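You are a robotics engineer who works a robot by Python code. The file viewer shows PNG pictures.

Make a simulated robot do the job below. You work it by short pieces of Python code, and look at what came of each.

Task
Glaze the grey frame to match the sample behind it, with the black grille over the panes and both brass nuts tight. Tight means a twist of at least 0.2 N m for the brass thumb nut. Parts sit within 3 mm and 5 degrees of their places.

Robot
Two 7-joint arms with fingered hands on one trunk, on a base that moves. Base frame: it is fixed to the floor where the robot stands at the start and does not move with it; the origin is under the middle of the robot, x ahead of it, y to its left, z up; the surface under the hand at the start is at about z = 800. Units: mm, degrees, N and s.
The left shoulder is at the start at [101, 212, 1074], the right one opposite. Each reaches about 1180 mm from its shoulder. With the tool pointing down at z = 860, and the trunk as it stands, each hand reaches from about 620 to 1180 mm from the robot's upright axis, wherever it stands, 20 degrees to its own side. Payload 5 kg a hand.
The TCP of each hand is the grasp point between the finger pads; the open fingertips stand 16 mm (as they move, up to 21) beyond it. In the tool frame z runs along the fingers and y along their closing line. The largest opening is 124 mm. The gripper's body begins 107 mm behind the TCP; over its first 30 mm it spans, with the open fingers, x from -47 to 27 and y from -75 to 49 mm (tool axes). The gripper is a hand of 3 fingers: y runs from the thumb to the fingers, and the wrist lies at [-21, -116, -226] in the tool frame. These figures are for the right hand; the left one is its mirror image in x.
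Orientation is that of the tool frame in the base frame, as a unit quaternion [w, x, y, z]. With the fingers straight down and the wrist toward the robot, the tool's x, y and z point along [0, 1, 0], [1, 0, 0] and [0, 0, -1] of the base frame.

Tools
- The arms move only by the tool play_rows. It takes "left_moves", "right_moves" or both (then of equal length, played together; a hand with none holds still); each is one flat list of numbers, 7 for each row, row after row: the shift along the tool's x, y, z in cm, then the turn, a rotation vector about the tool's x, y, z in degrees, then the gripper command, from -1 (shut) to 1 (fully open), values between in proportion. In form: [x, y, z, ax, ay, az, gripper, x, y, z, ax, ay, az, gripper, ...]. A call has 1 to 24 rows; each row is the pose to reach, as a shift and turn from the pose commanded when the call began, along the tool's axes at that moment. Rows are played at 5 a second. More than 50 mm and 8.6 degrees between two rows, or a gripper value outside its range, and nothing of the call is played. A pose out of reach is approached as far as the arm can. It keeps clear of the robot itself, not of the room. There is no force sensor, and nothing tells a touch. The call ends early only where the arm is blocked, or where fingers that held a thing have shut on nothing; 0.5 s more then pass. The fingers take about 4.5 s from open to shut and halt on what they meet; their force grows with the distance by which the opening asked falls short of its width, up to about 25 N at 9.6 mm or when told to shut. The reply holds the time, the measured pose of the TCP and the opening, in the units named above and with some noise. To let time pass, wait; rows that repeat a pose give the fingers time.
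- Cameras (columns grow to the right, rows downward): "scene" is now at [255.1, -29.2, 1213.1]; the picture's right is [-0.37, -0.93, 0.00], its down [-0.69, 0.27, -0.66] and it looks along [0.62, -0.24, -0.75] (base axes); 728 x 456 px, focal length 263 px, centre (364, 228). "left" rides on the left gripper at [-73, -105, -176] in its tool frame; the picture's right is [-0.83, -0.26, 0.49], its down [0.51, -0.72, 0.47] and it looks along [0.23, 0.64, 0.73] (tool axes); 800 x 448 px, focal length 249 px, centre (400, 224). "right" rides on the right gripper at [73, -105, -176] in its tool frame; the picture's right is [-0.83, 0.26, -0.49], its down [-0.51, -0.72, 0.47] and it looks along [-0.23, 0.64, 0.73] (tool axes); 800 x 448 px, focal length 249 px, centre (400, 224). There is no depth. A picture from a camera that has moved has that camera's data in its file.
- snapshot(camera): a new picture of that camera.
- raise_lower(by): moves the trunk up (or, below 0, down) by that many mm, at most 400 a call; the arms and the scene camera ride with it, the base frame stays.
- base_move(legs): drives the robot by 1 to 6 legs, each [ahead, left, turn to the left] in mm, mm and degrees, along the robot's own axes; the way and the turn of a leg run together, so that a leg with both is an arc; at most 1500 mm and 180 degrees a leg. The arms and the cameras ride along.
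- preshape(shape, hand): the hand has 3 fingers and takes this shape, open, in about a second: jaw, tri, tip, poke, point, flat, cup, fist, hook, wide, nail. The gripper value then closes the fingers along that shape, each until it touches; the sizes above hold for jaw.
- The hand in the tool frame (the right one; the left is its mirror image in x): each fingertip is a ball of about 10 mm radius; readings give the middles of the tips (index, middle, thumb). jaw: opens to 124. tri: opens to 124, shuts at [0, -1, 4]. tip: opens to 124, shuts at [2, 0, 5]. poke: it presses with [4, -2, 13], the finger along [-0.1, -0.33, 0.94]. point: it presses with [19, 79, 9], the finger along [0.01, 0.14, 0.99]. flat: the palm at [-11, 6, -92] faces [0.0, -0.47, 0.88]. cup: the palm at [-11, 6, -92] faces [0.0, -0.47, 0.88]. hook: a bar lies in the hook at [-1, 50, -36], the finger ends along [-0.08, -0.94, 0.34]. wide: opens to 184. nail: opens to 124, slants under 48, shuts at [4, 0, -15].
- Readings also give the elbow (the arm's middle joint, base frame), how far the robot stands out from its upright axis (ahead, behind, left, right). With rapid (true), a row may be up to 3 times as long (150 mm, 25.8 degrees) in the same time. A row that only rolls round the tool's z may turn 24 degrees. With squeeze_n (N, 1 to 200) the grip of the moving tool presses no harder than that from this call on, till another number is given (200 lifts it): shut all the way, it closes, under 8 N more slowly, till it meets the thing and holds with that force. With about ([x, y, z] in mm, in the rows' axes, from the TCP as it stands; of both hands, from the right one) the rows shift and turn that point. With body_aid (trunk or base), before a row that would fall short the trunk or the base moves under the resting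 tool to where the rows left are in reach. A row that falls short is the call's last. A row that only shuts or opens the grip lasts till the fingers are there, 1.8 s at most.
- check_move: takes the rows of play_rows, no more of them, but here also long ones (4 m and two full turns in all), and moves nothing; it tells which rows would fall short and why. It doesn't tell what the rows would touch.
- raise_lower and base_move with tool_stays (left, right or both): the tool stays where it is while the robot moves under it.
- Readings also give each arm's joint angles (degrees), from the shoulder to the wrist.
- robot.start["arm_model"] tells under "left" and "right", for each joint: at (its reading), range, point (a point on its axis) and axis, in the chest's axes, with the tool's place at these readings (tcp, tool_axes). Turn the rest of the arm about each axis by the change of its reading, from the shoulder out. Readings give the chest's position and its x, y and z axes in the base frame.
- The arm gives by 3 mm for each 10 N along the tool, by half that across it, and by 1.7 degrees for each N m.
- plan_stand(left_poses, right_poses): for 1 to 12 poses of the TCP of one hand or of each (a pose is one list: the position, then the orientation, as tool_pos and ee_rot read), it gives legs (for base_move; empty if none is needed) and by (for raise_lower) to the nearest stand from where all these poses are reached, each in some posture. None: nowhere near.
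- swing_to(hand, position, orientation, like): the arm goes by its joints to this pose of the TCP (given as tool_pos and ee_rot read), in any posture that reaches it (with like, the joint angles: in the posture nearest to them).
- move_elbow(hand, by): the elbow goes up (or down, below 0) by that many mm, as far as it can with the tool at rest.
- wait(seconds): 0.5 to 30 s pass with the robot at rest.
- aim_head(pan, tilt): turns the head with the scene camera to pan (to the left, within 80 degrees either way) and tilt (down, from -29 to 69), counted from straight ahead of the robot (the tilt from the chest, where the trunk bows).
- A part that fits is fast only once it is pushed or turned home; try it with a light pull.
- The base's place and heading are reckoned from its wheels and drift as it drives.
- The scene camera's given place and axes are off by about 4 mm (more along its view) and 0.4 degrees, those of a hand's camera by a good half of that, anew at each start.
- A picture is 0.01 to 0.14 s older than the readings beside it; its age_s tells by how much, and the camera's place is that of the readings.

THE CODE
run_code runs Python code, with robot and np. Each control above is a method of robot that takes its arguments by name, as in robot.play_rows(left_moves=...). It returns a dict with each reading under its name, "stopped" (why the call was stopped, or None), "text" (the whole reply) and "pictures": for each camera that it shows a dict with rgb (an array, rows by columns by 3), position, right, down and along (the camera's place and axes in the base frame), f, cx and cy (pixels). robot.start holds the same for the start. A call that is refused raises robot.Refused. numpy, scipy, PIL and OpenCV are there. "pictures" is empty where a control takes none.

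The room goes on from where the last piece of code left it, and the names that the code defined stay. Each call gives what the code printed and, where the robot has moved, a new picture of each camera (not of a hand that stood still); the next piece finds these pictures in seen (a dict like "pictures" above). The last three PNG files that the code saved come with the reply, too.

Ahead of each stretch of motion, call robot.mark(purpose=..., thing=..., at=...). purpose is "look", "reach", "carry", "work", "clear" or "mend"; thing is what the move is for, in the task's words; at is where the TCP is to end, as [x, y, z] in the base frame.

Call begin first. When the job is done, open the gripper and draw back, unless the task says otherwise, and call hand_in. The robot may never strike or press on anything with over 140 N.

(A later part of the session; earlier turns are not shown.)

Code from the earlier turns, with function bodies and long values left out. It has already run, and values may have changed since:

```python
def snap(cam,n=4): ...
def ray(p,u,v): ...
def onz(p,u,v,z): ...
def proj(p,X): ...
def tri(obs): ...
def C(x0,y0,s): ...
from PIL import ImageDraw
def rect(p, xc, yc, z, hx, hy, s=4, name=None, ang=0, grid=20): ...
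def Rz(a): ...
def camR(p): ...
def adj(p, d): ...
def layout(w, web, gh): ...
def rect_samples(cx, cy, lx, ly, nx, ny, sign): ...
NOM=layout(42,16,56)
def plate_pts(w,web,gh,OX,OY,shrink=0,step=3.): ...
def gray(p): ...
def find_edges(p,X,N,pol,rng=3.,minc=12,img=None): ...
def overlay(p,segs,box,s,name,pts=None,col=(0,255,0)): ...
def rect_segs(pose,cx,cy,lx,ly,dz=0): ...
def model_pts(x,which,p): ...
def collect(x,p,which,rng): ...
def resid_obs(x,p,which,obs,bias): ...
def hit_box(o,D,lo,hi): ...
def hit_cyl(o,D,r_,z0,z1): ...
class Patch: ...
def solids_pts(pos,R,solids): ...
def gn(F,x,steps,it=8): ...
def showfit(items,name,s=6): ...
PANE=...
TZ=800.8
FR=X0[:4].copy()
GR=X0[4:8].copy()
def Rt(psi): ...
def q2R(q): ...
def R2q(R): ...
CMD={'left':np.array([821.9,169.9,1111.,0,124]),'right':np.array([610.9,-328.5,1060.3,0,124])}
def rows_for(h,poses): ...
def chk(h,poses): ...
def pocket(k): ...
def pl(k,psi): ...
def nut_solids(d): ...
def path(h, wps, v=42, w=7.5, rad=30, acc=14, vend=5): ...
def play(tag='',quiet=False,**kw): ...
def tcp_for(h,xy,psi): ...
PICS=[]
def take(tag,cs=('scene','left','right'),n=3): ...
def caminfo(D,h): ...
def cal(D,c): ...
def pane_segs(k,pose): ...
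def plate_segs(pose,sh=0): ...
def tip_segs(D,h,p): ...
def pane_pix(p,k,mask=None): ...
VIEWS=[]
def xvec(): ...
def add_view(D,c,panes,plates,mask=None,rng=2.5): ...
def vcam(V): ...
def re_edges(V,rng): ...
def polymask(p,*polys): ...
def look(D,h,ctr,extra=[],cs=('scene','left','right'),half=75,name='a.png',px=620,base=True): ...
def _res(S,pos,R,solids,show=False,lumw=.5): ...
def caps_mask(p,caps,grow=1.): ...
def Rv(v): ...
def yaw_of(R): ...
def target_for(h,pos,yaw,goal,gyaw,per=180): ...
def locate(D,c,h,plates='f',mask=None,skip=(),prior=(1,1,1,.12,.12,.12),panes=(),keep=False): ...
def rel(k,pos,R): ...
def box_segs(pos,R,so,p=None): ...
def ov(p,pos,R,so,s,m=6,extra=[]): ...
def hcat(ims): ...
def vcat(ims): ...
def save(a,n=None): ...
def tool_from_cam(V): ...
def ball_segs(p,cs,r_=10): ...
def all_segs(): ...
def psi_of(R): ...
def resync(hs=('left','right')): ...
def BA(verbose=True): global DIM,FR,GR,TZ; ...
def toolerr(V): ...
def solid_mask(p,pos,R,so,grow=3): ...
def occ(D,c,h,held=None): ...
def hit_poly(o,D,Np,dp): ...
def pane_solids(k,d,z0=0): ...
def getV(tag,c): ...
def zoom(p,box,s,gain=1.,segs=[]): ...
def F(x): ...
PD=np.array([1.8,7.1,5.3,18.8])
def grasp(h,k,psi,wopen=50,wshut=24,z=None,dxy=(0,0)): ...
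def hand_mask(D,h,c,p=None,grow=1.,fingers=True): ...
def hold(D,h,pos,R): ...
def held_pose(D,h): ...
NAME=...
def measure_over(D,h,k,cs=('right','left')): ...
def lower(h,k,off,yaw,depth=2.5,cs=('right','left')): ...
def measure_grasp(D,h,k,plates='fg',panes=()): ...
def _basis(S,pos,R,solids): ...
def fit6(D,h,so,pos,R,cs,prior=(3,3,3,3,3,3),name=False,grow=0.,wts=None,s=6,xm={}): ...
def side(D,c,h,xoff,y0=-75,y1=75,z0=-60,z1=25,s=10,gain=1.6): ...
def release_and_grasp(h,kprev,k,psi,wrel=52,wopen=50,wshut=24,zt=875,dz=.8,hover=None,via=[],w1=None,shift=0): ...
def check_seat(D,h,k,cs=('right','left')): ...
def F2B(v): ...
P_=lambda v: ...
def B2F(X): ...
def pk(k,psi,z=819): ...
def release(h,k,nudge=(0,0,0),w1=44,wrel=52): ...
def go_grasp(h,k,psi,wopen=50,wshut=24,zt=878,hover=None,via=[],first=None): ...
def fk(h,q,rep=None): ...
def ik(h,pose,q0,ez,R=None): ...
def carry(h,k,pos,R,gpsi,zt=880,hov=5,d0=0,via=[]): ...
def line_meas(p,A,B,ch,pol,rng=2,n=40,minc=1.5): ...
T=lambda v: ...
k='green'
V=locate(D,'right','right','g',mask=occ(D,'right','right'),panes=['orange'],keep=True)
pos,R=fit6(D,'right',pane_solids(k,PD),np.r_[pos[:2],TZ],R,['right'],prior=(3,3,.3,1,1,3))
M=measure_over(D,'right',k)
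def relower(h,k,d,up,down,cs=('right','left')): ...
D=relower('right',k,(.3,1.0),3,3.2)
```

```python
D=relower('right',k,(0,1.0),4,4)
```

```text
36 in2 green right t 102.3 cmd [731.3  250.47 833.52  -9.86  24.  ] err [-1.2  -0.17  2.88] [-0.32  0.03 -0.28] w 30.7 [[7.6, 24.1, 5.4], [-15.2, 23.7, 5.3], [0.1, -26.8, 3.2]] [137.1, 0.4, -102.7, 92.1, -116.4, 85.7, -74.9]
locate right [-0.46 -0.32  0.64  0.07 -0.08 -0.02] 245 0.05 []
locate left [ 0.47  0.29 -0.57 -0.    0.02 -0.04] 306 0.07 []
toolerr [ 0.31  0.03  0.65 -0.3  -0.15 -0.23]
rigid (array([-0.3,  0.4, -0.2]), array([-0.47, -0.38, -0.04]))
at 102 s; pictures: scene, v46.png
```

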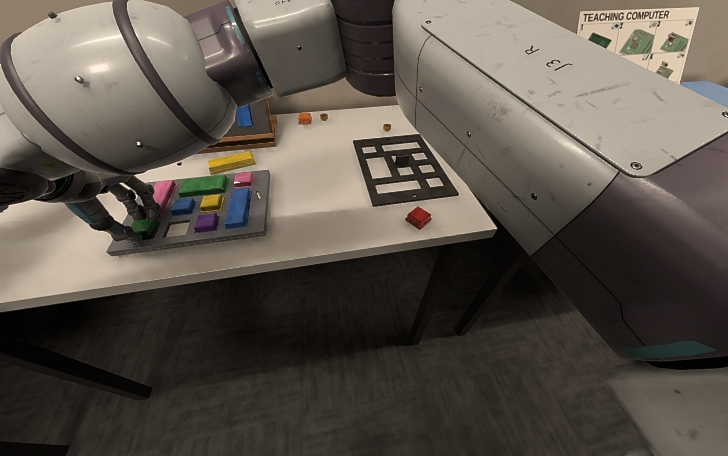

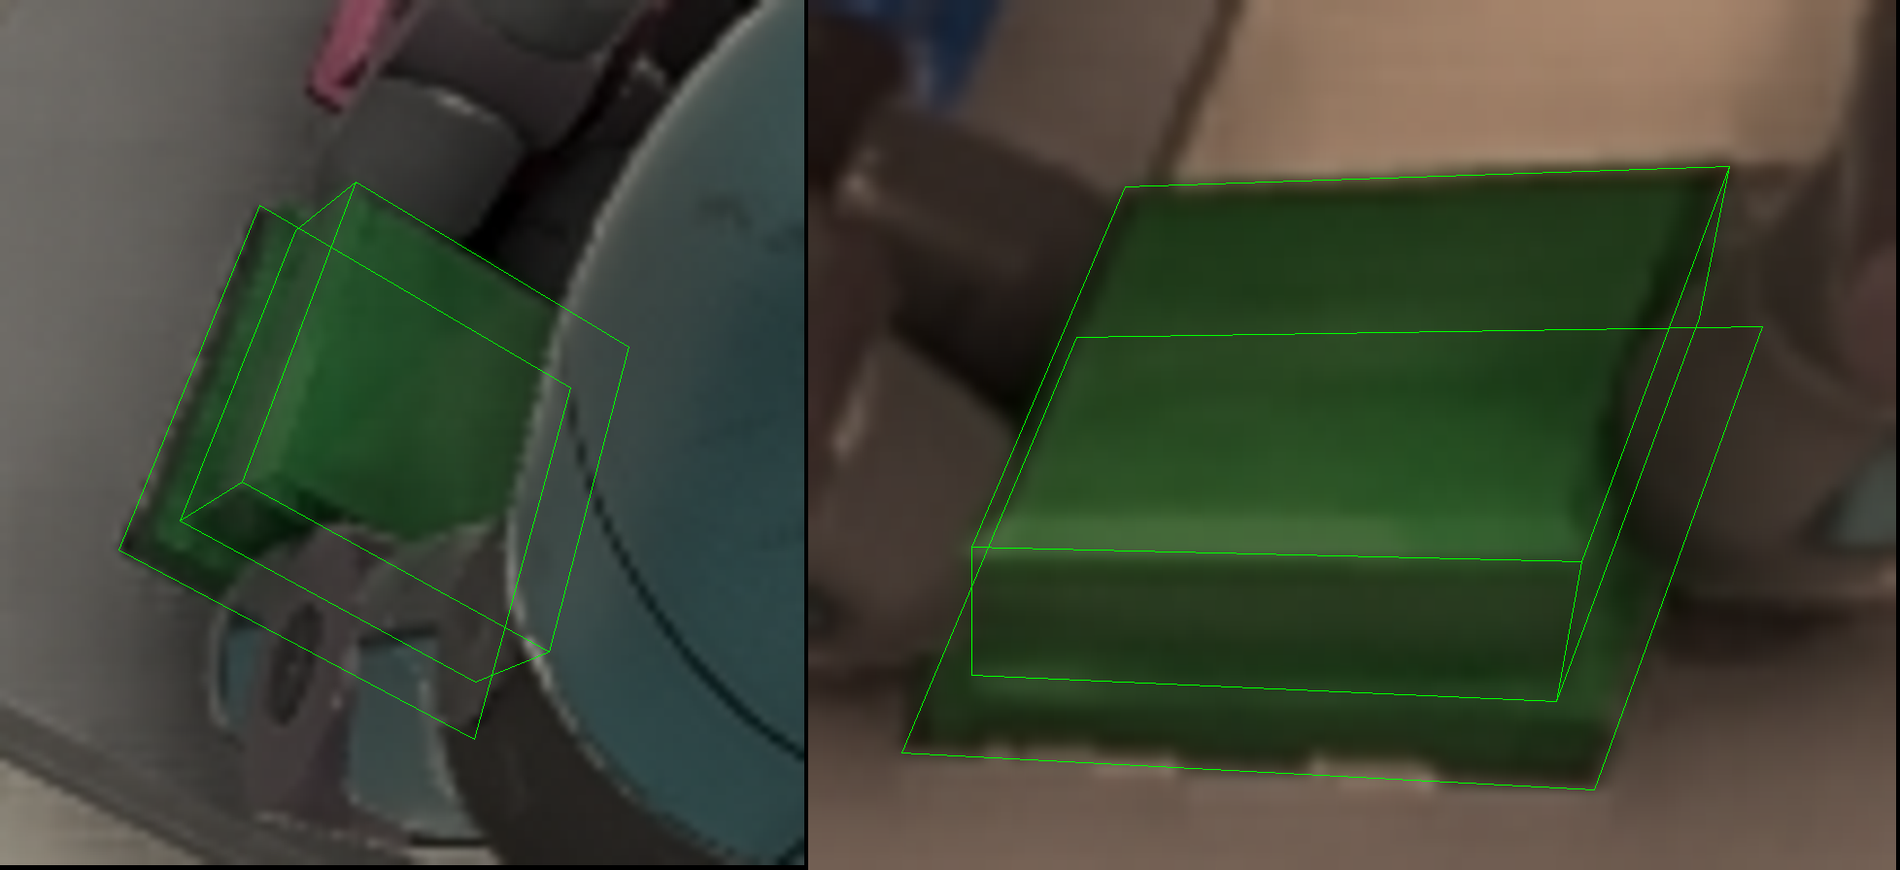

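```python
D2=take('in2 green b',n=10)
ims=[]
for c in('right','left'):
    locate(D2,c,'right','f',mask=occ(D2,c,'right',(pocket(k),Rz(FR[3]),pane_solids(k,PD))))
    q=dict(D2[c+'_fit']);q['rgb']=np.clip(q['rgb']*2.3,0,255).astype(np.uint8)
    im=rect(q,*pocket(k),32,32,14,ang=FR[3],grid=0);d=ImageDraw.Draw(im)
    for a in(-21,21):
        for b in(-21,21):
            X,Y=(32+a)*14,(32+b)*14;d.line([(X,Y),(X+np.sign(a)*40,Y)],fill=(255,0,0));d.line([(X,Y),(X,Y+np.sign(b)*40)],fill=(255,0,0))
    ims.append(np.array(im))
save(hcat(ims))
p2,R2=fit6(D2,'right',pane_solids(k,PD,1),pocket(k)+[0,0,-.5],Rz(FR[3]),['right','left'],prior=(2,2,2,2,2,2));print(rel(k,p2,R2))
```

```text
locate right [-0.46 -0.33  0.64  0.07 -0.08 -0.02] 245 0.05 []
locate left [ 0.48  0.31 -0.53  0.    0.02 -0.04] 305 0.07 []
fit6 ['right', 'left'] [-0.73  0.98  1.52 -1.84 -1.    1.46] 3.05
(array([-0.9 ,  0.83,  1.02]), array([-1.62, -1.32,  1.46]))
at 102 s; pictures: v47.png
```

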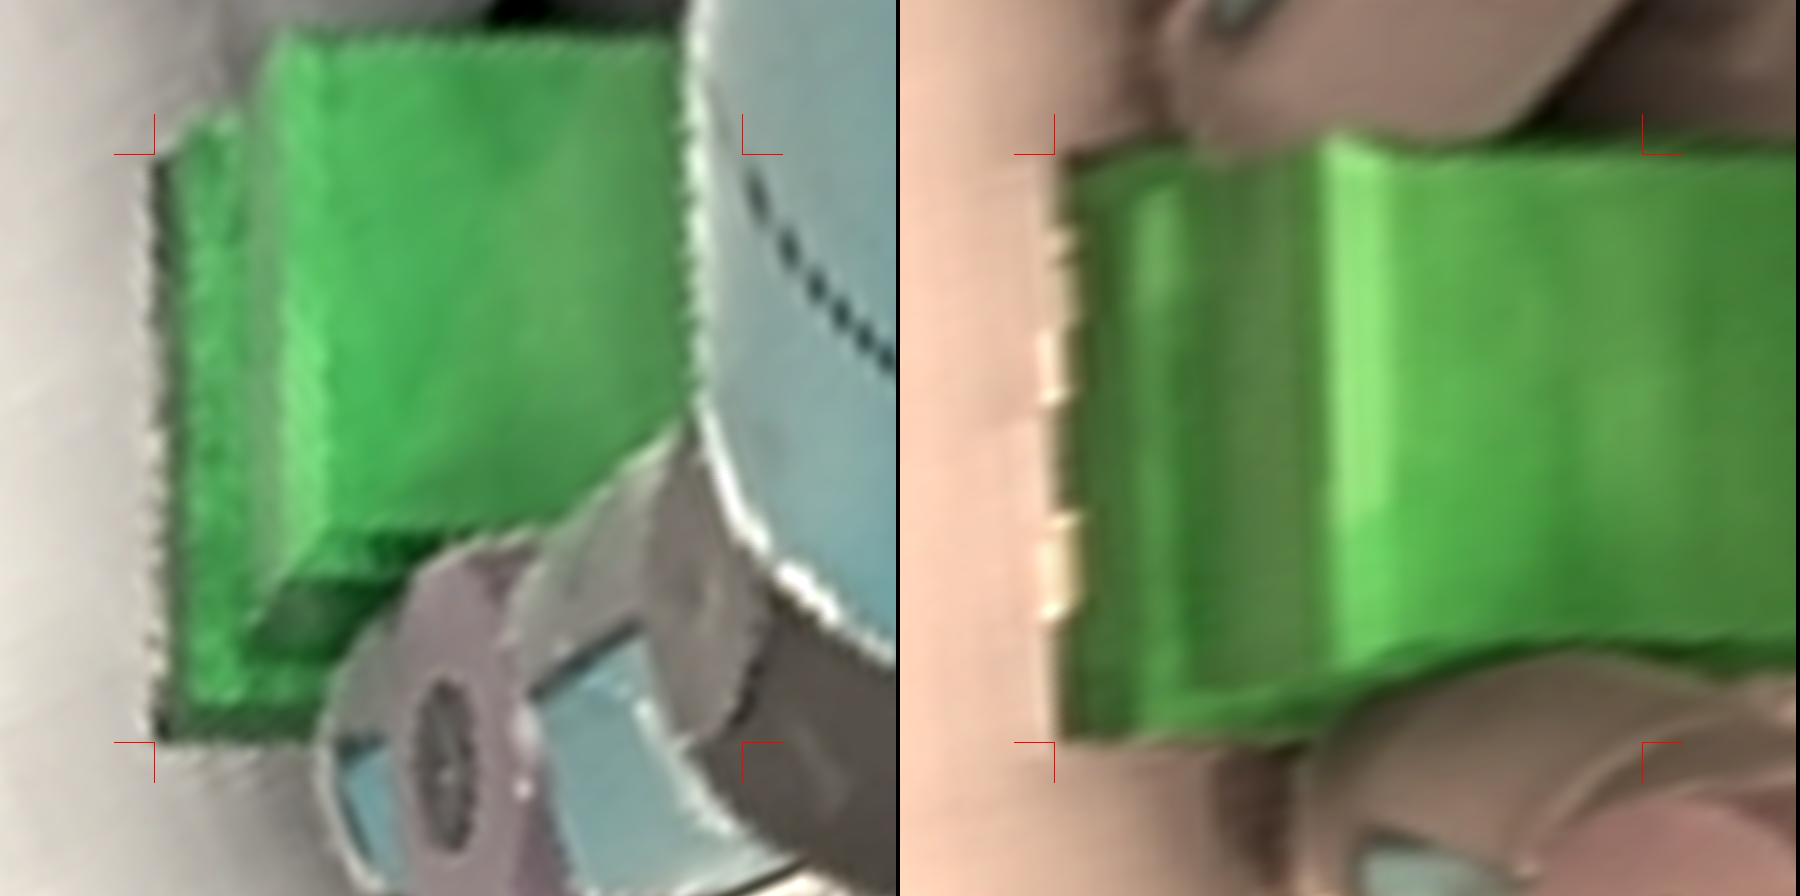

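```python
D=relower('right',k,(.85,0),1,1.6)
```

```text
37 in2 green right t 103.3 cmd [732.14 250.31 832.92  -9.86  24.  ] err [-0.44  0.39  1.98] [-0.25 -0.06 -0.28] w 30.8 [[7.6, 24.1, 5.4], [-15.2, 23.7, 5.3], [0.1, -26.8, 3.2]] [137.1, 0.5, -102.7, 92.1, -116.5, 85.7, -75.0]
locate right [-0.35 -0.49  0.6   0.02 -0.09 -0.  ] 248 0.06 []
locate left [ 0.49  0.27 -0.44 -0.    0.03 -0.04] 302 0.08 []
toolerr [ 0.12 -0.01  1.16 -0.32 -0.16 -0.25]
rigid (array([ 0.37,  0.32, -0.28]), array([-0.49, -0.37, -0.06]))
at 103 s; pictures: scene, v48.png
```

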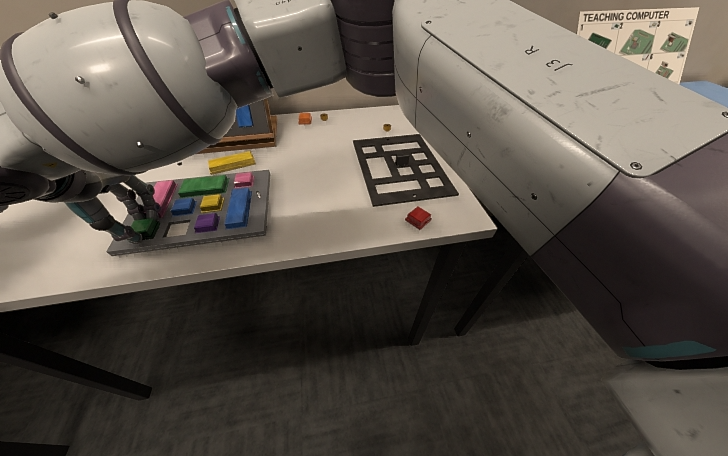

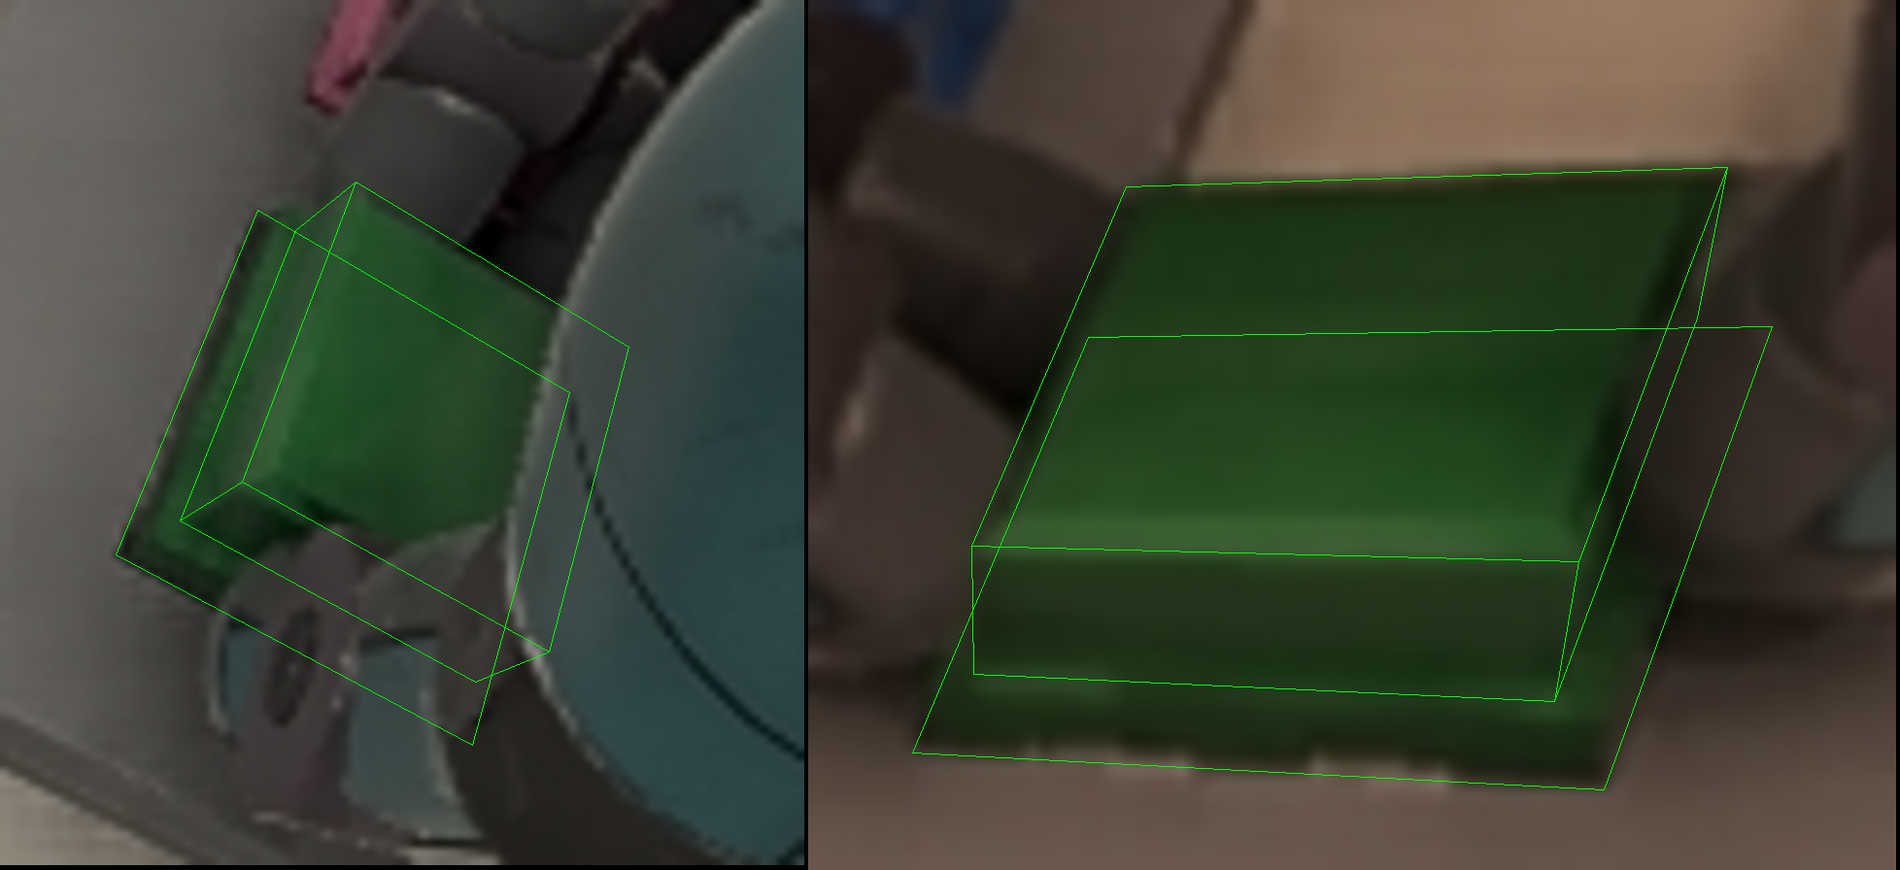

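```python
ok=release('right','green',(-.2,0,.5),w1=44,wrel=48);print(ok)
```

```text
38 release green right t 105.3 cmd [731.94 250.35 859.42  -9.86  48.  ] err [1.46 0.65 3.28] [-0.24  0.1  -0.28] w 49.7 [[8.5, 32.9, 5.5], [-15.4, 35.8, 4.4], [0.2, -34.8, 2.8]] [138.6, 0.7, -101.2, 91.8, -114.8, 86.6, -76.4]
locate right [-0.7   0.17  1.68  0.01 -0.07  0.02] 254 0.07 []
locate left [ 0.44  0.2  -0.64  0.01  0.03 -0.05] 313 0.08 []
fit6 ('right', 'left') [-0.94  0.91  0.06 -1.38 -0.02  0.02] 3.29
seat green (array([-1.09,  0.72, -4.94]), array([-1.35, -0.28,  0.02]))
True
at 105 s; pictures: scene, right, v49.png
```

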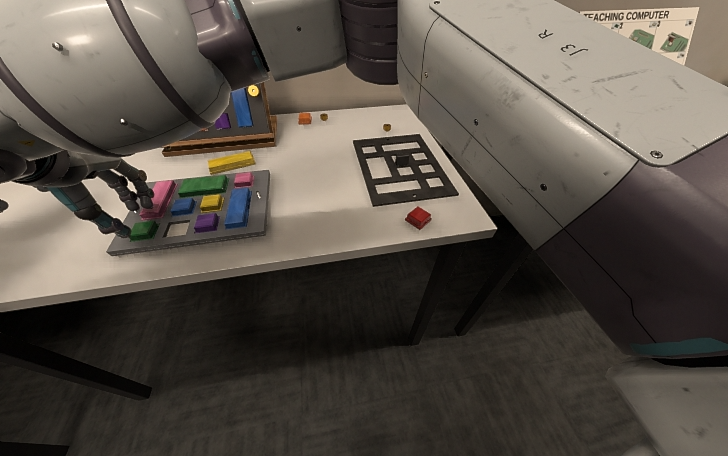

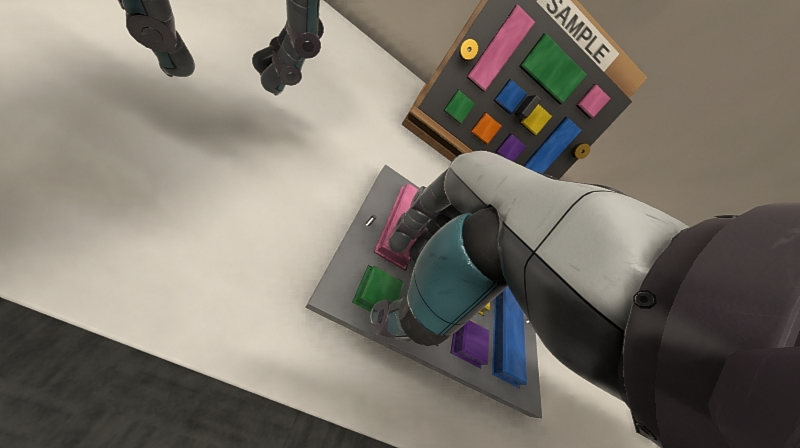

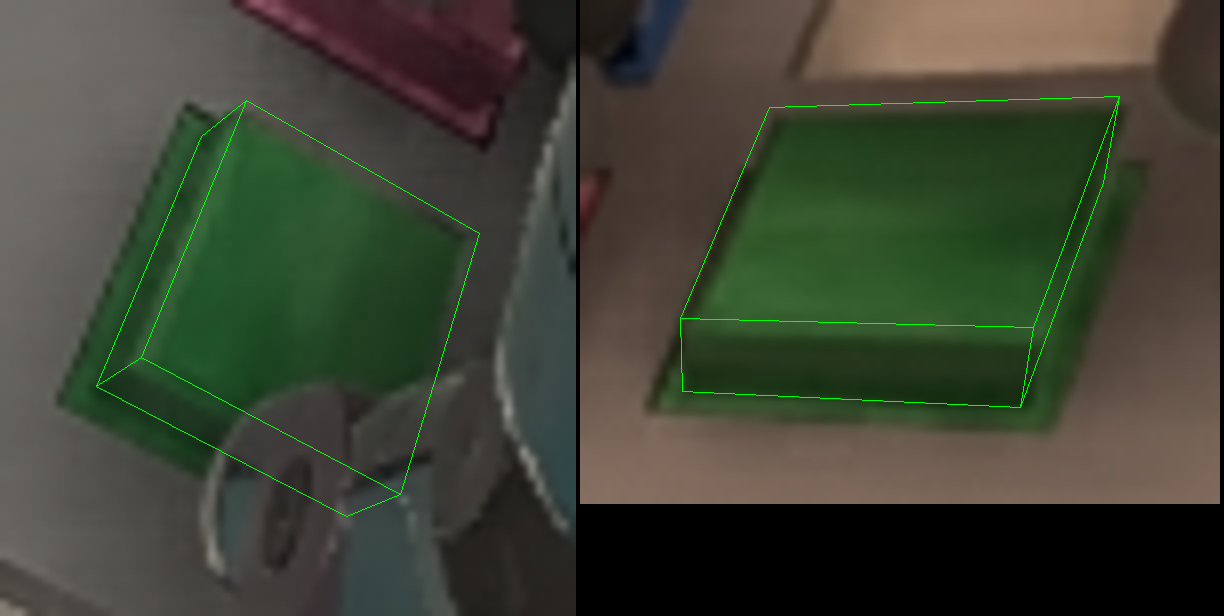

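```python
k='orange';ZG=820.2
via=np.r_[F2B([170,-250,0])[:2],880,-17.6,50]
c=CMD['right'].copy();xy=tcp_for('right',PANE[k],-17.6);a=c+(via-c)*.06;a[2]=880
ps=path('right',[a,via,[*xy,880,-17.6,50],[*xy,ZG,-17.6,50]],rad=26)+[[*xy,ZG,-17.6,24]]
def cam_clear(ps):
    d=[]
    for p in ps:
        for off,r_ in(([73,-105,-176],15),([0,60,-20],25),([0,35,5],15),([0,20,-80],40)):
            v=B2F(np.array(p[:3])+Rt(p[3])@off);a=np.array([241,25.4]);u=np.array([.489,.872]);w=v[[0,2]]-a;s_=w@u;n_=w@[-.872,.489]
            d.append(np.linalg.norm([max(0,abs(v[1])-150),s_-np.clip(s_,-20,265),n_-np.clip(n_,-30,0)])-r_)
    return np.array(d).reshape(-1,4).min(0)
print(len(ps),cam_clear(ps),chk('right',ps[-24:]))
assert 'every row' in chk('right',ps[-24:]) and cam_clear(ps).min()>15
robot.mark(purpose='reach',thing=NAME[k],at=[float(xy[0]),float(xy[1]),ZG])
play('grasp '+k,right=ps,squeeze_n=14);D=take('grasp '+k)
pos,R=measure_grasp(D,'right',k,plates='');VIEWS.pop()
```

```text
21 [22.15 62.75 79.34 53.7 ] every row is in reach
right fingertips at the last pose, as now bent (base frame): [[1142.0, -156.0, 816.0], [1138.0, -179.0, 816.0], [1075.0, -143.0, 818.0]]
39 grasp orange right t 111.0 cmd [1108.2  -153.89  820.2   -17.6    24.  ] err [-0.    0.59  0.7 ] [0.09 0.07 0.19] w 31.3 [[8.3, 24.9, 5.2], [-14.8, 25.7, 5.0], [-0.1, -26.0, 3.1]] [128.3, 13.0, -101.2, 37.3, -108.0, 58.3, -129.7]
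locate right [0. 0. 0. 0. 0. 0.] 0  []
toolerr [ 1.4  -1.2   0.21  0.07  0.04  0.3 ]
fit6 ['right'] [ 2.48 -1.99  0.15  0.57 -0.49  0.33] 3.44
locate left [ 0.3   0.37 -0.19  0.03  0.06 -0.04] 427 0.07 []
at 111 s; pictures: scene, right, v50.png
```

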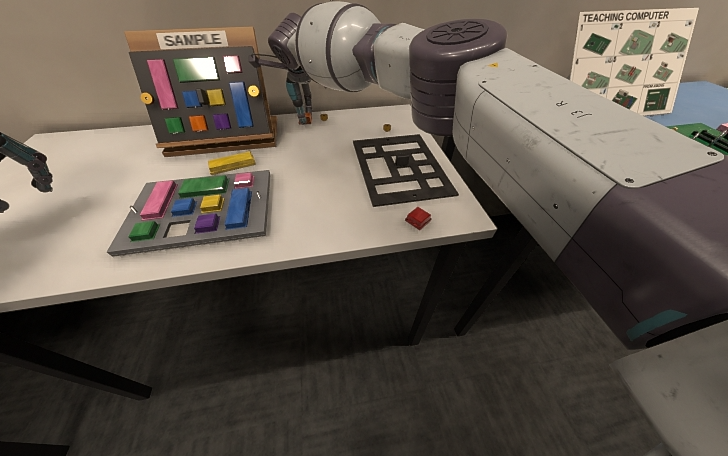

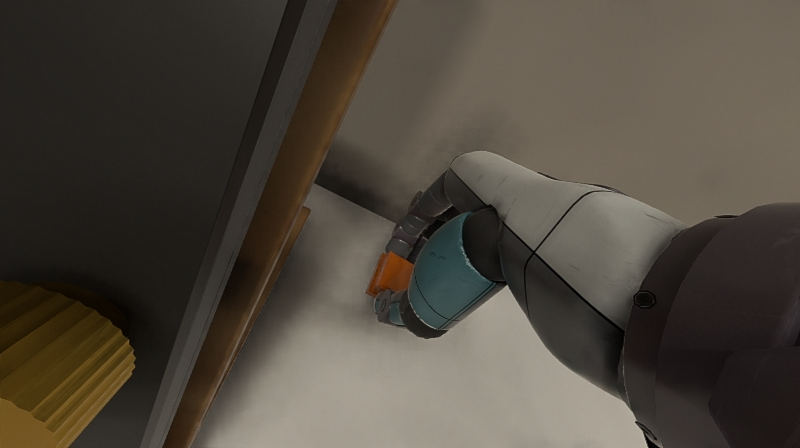

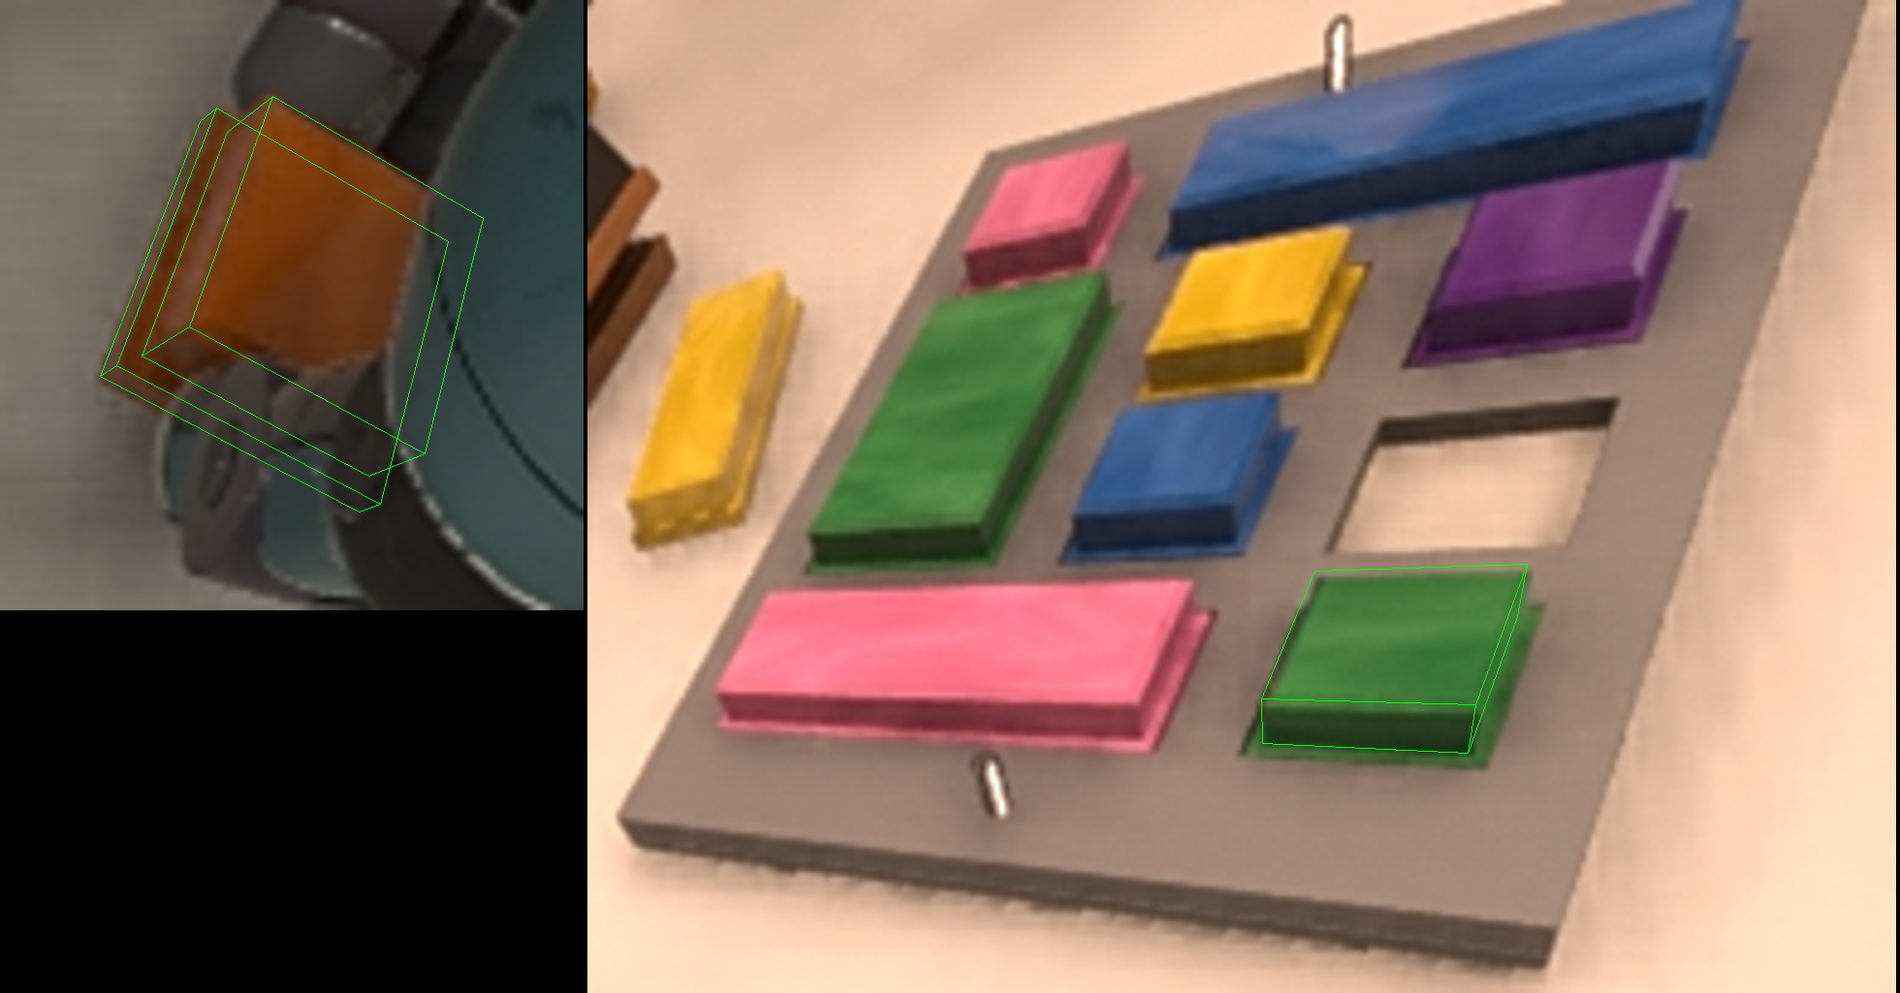

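```python
via[4]=24
D=carry('right',k,pos-toolerr(D['right_V'])[:3]*[1,1,0]+[.6,.6,0],R,FR[3],hov=5,via=[via]);M=measure_over(D,'right',k)
```

```text
40 over orange right t 115.5 cmd [718.95 194.21 841.6  -11.12  24.  ] err [-0.45 -0.11  0.8 ] [-0.06  0.25 -0.01] w 31.1 [[8.3, 24.9, 5.2], [-14.8, 25.7, 5.0], [-0.1, -26.0, 3.1]] [139.1, 7.2, -102.9, 100.5, -115.9, 86.4, -72.7]
locate right [-0.81  0.34  0.72 -0.06 -0.06  0.08] 266 0.05 []
locate left [ 0.19  0.25 -0.45  0.01  0.08 -0.04] 295 0.07 []
toolerr [ 0.05 -0.34 -0.37  0.16  0.15  0.08]
rigid (array([-0.35, -1.05,  4.41]), array([ 0.76, -0.19, -0.22]))
fit6 ['right'] [-0.19 -0.09  0.03 -0.17 -0.59  0.44] 3.87
own (array([-0.51, -1.17,  4.45]), array([ 0.7 , -0.8 ,  0.23]))
fit6 ('right', 'left') [-1.38  0.24  2.12 -2.8   0.26  0.  ] 4.32
all (array([-1.75, -1.08,  6.53]), array([-2.04, -0.46, -0.21]))
at 116 s; pictures: scene, right, v51.png
```

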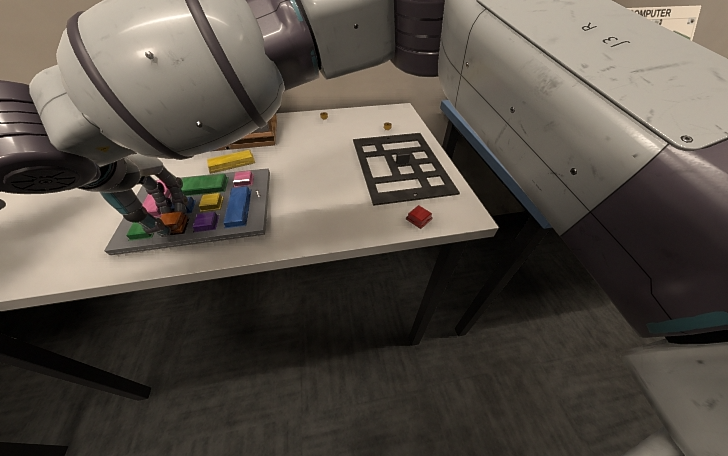

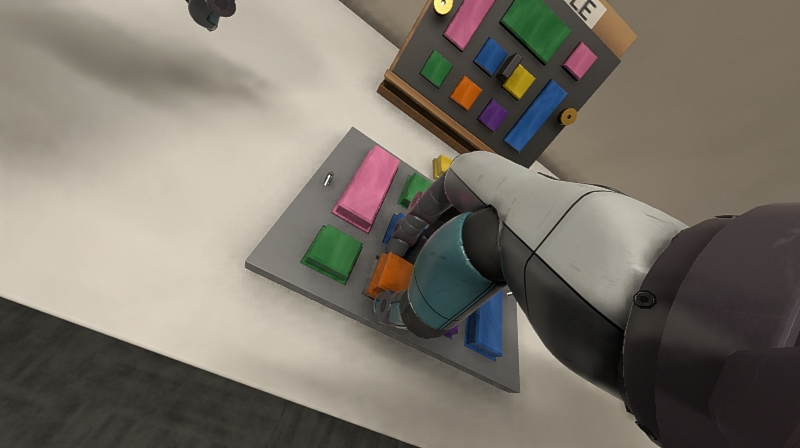

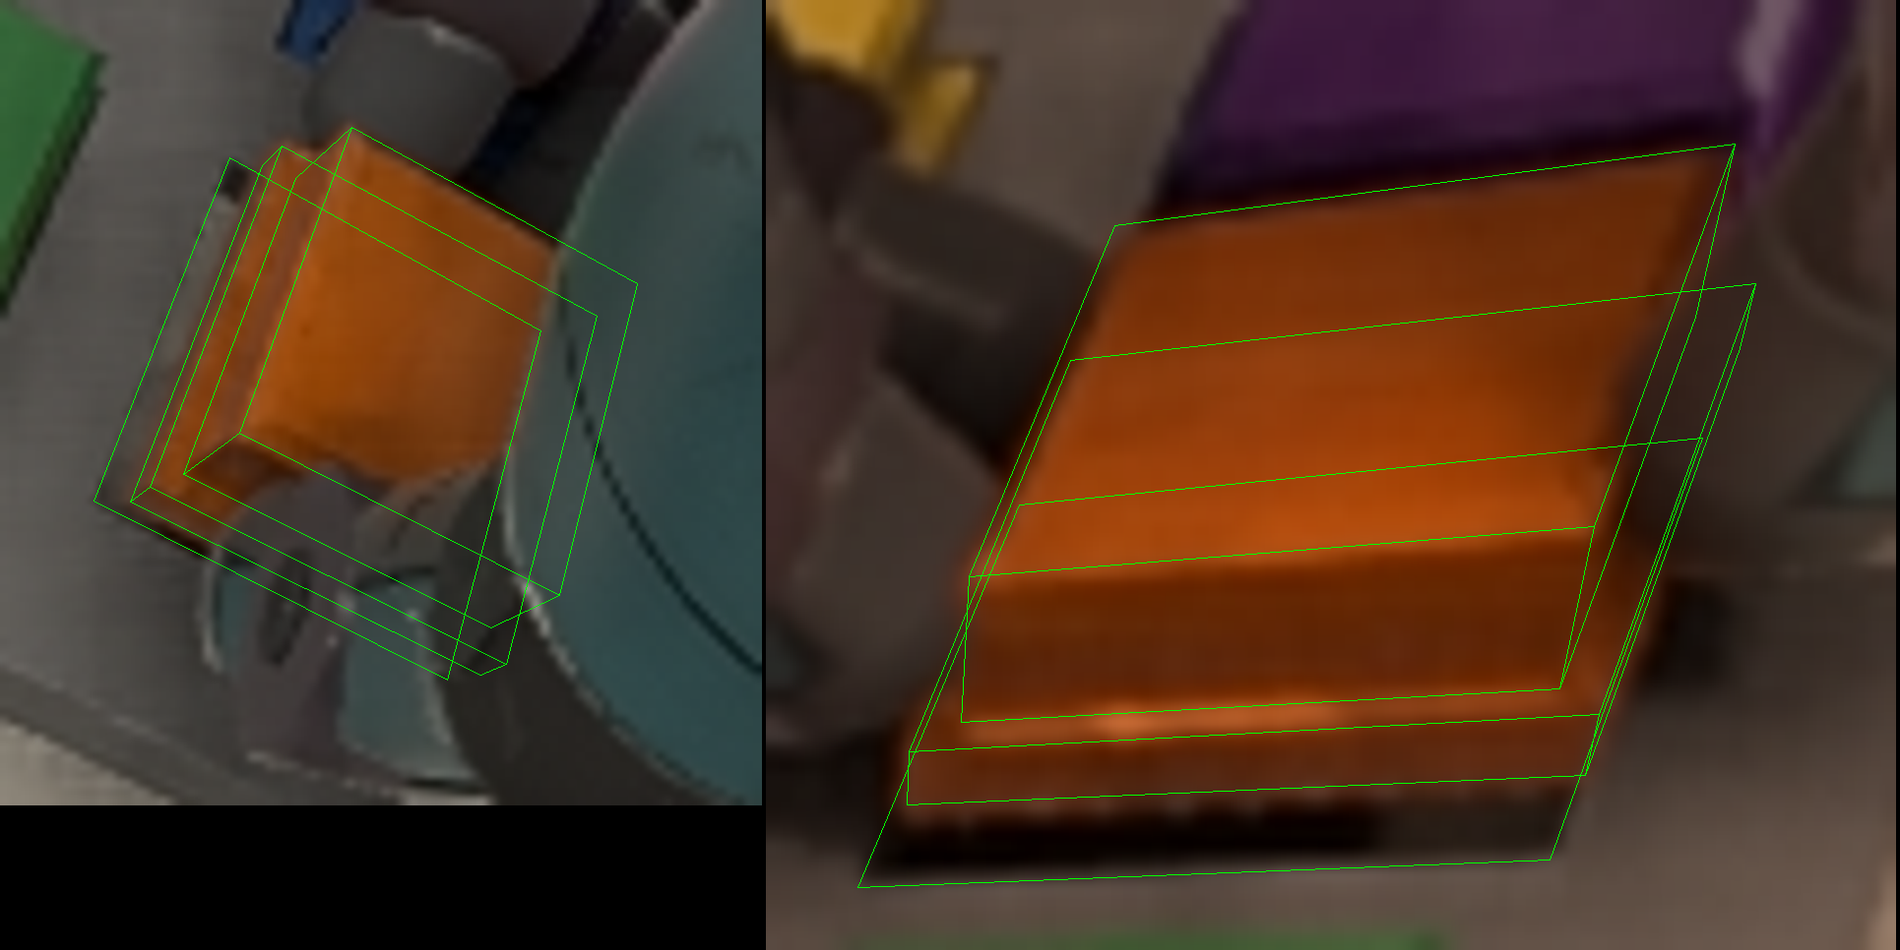

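```python
hold(D,'right',pocket(k)+Rz(FR[3])@[-1.1,-1.25,5.1],M[0][1])
D=lower('right',k,(-1.1,-1.2,5.1),0,depth=2.6)
```

```text
41 in orange right t 116.6 cmd [720.26 195.18 833.9  -11.12  24.  ] err [0.34 0.42 2.1 ] [0.   0.   0.08] w 31.1 [[8.6, 24.2, 4.3], [-16.1, 24.8, 4.6], [-0.1, -26.0, 3.1]] [138.6, 6.9, -103.3, 100.2, -116.6, 86.2, -72.4]
locate right [-0.27  0.47  0.65  0.04 -0.08  0.03] 259 0.05 []
locate left [ 0.23  0.27 -0.21  0.02  0.07 -0.05] 289 0.08 []
toolerr [ 0.13 -0.15  0.31  0.06 -0.02  0.05]
rigid (array([ 0.11,  0.13, -1.91]), array([ 0.69, -0.37, -0.25]))
at 117 s; pictures: scene, right, v52.png
```

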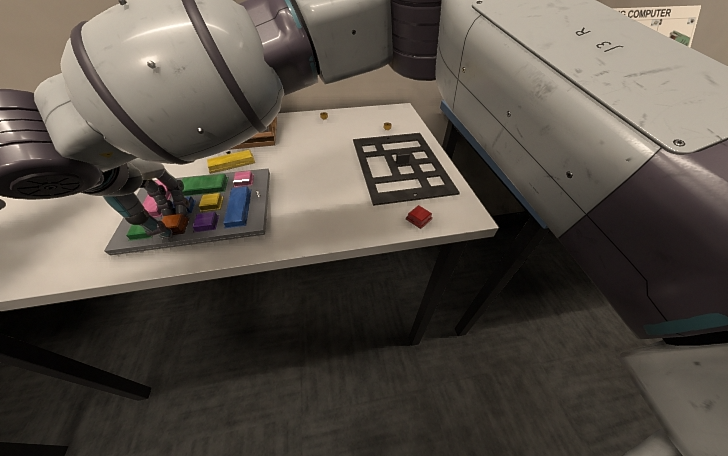

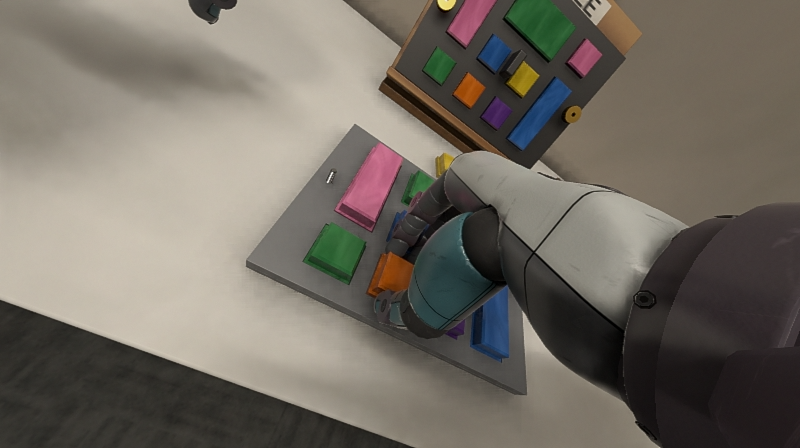

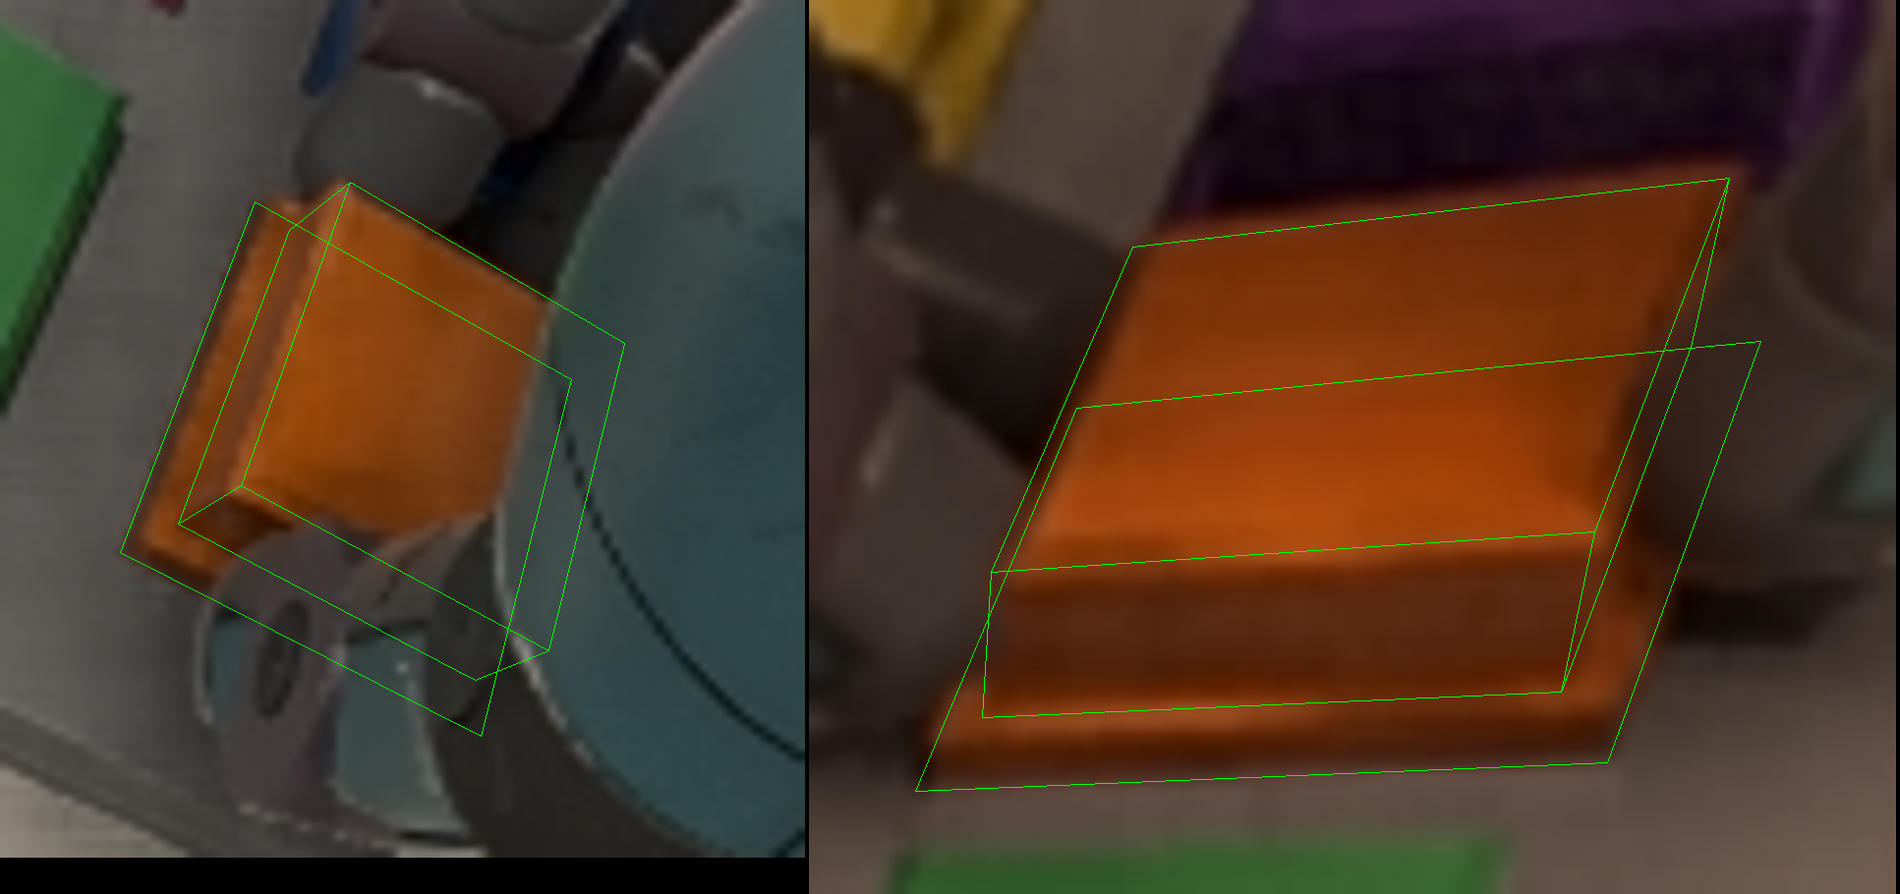

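```python
ok=release('right','orange',w1=44,wrel=48);print(ok)
byt=lambda t:[d for d in PICS if d['tag']==t][-1]
ims=[]
hs=[('b',(-24,-5,0),(10,5,26))]
for t in('grasp pink','start','over greenW','grasp green'):
    p=dict(byt(t)['right_fit']);p['rgb']=np.clip(p['rgb']*2.2,0,255).astype(np.uint8);ims.append(ov(p,GR[:3],Rz(GR[3]),hs,8,m=10))
p=dict(PICS[0]['scene_fit']);p['rgb']=np.clip(p['rgb']*2.2,0,255).astype(np.uint8);ims.append(ov(p,GR[:3],Rz(GR[3]),hs,8,m=10))
save(hcat(ims));save(zoom(byt('grasp pink')['right_fit'],(200,50,560,350),4,1.5))
```

```text
42 release orange right t 118.7 cmd [720.26 195.18 859.9  -11.12  48.  ] err [ 0.34  0.02 -0.2 ] [ 0.1   0.23 -0.01] w 49.1 [[9.0, 33.3, 5.4], [-14.9, 33.4, 4.4], [0.5, -34.9, 2.7]] [140.0, 7.1, -101.8, 100.0, -114.7, 87.1, -73.6]
locate right [-0.16 -0.57  1.67 -0.   -0.04  0.1 ] 250 0.05 []
locate left [-0.66 -0.42  0.05 -0.01 -0.01 -0.04] 298 0.07 []
fit6 ('right', 'left') [-0.77  0.57 -0.22 -1.45  0.02 -0.11] 3.96
seat orange (array([-0.86,  0.42, -5.22]), array([-1.42, -0.25, -0.11]))
True
at 119 s; pictures: scene, right, v53.png, v54.png, v55.png
```

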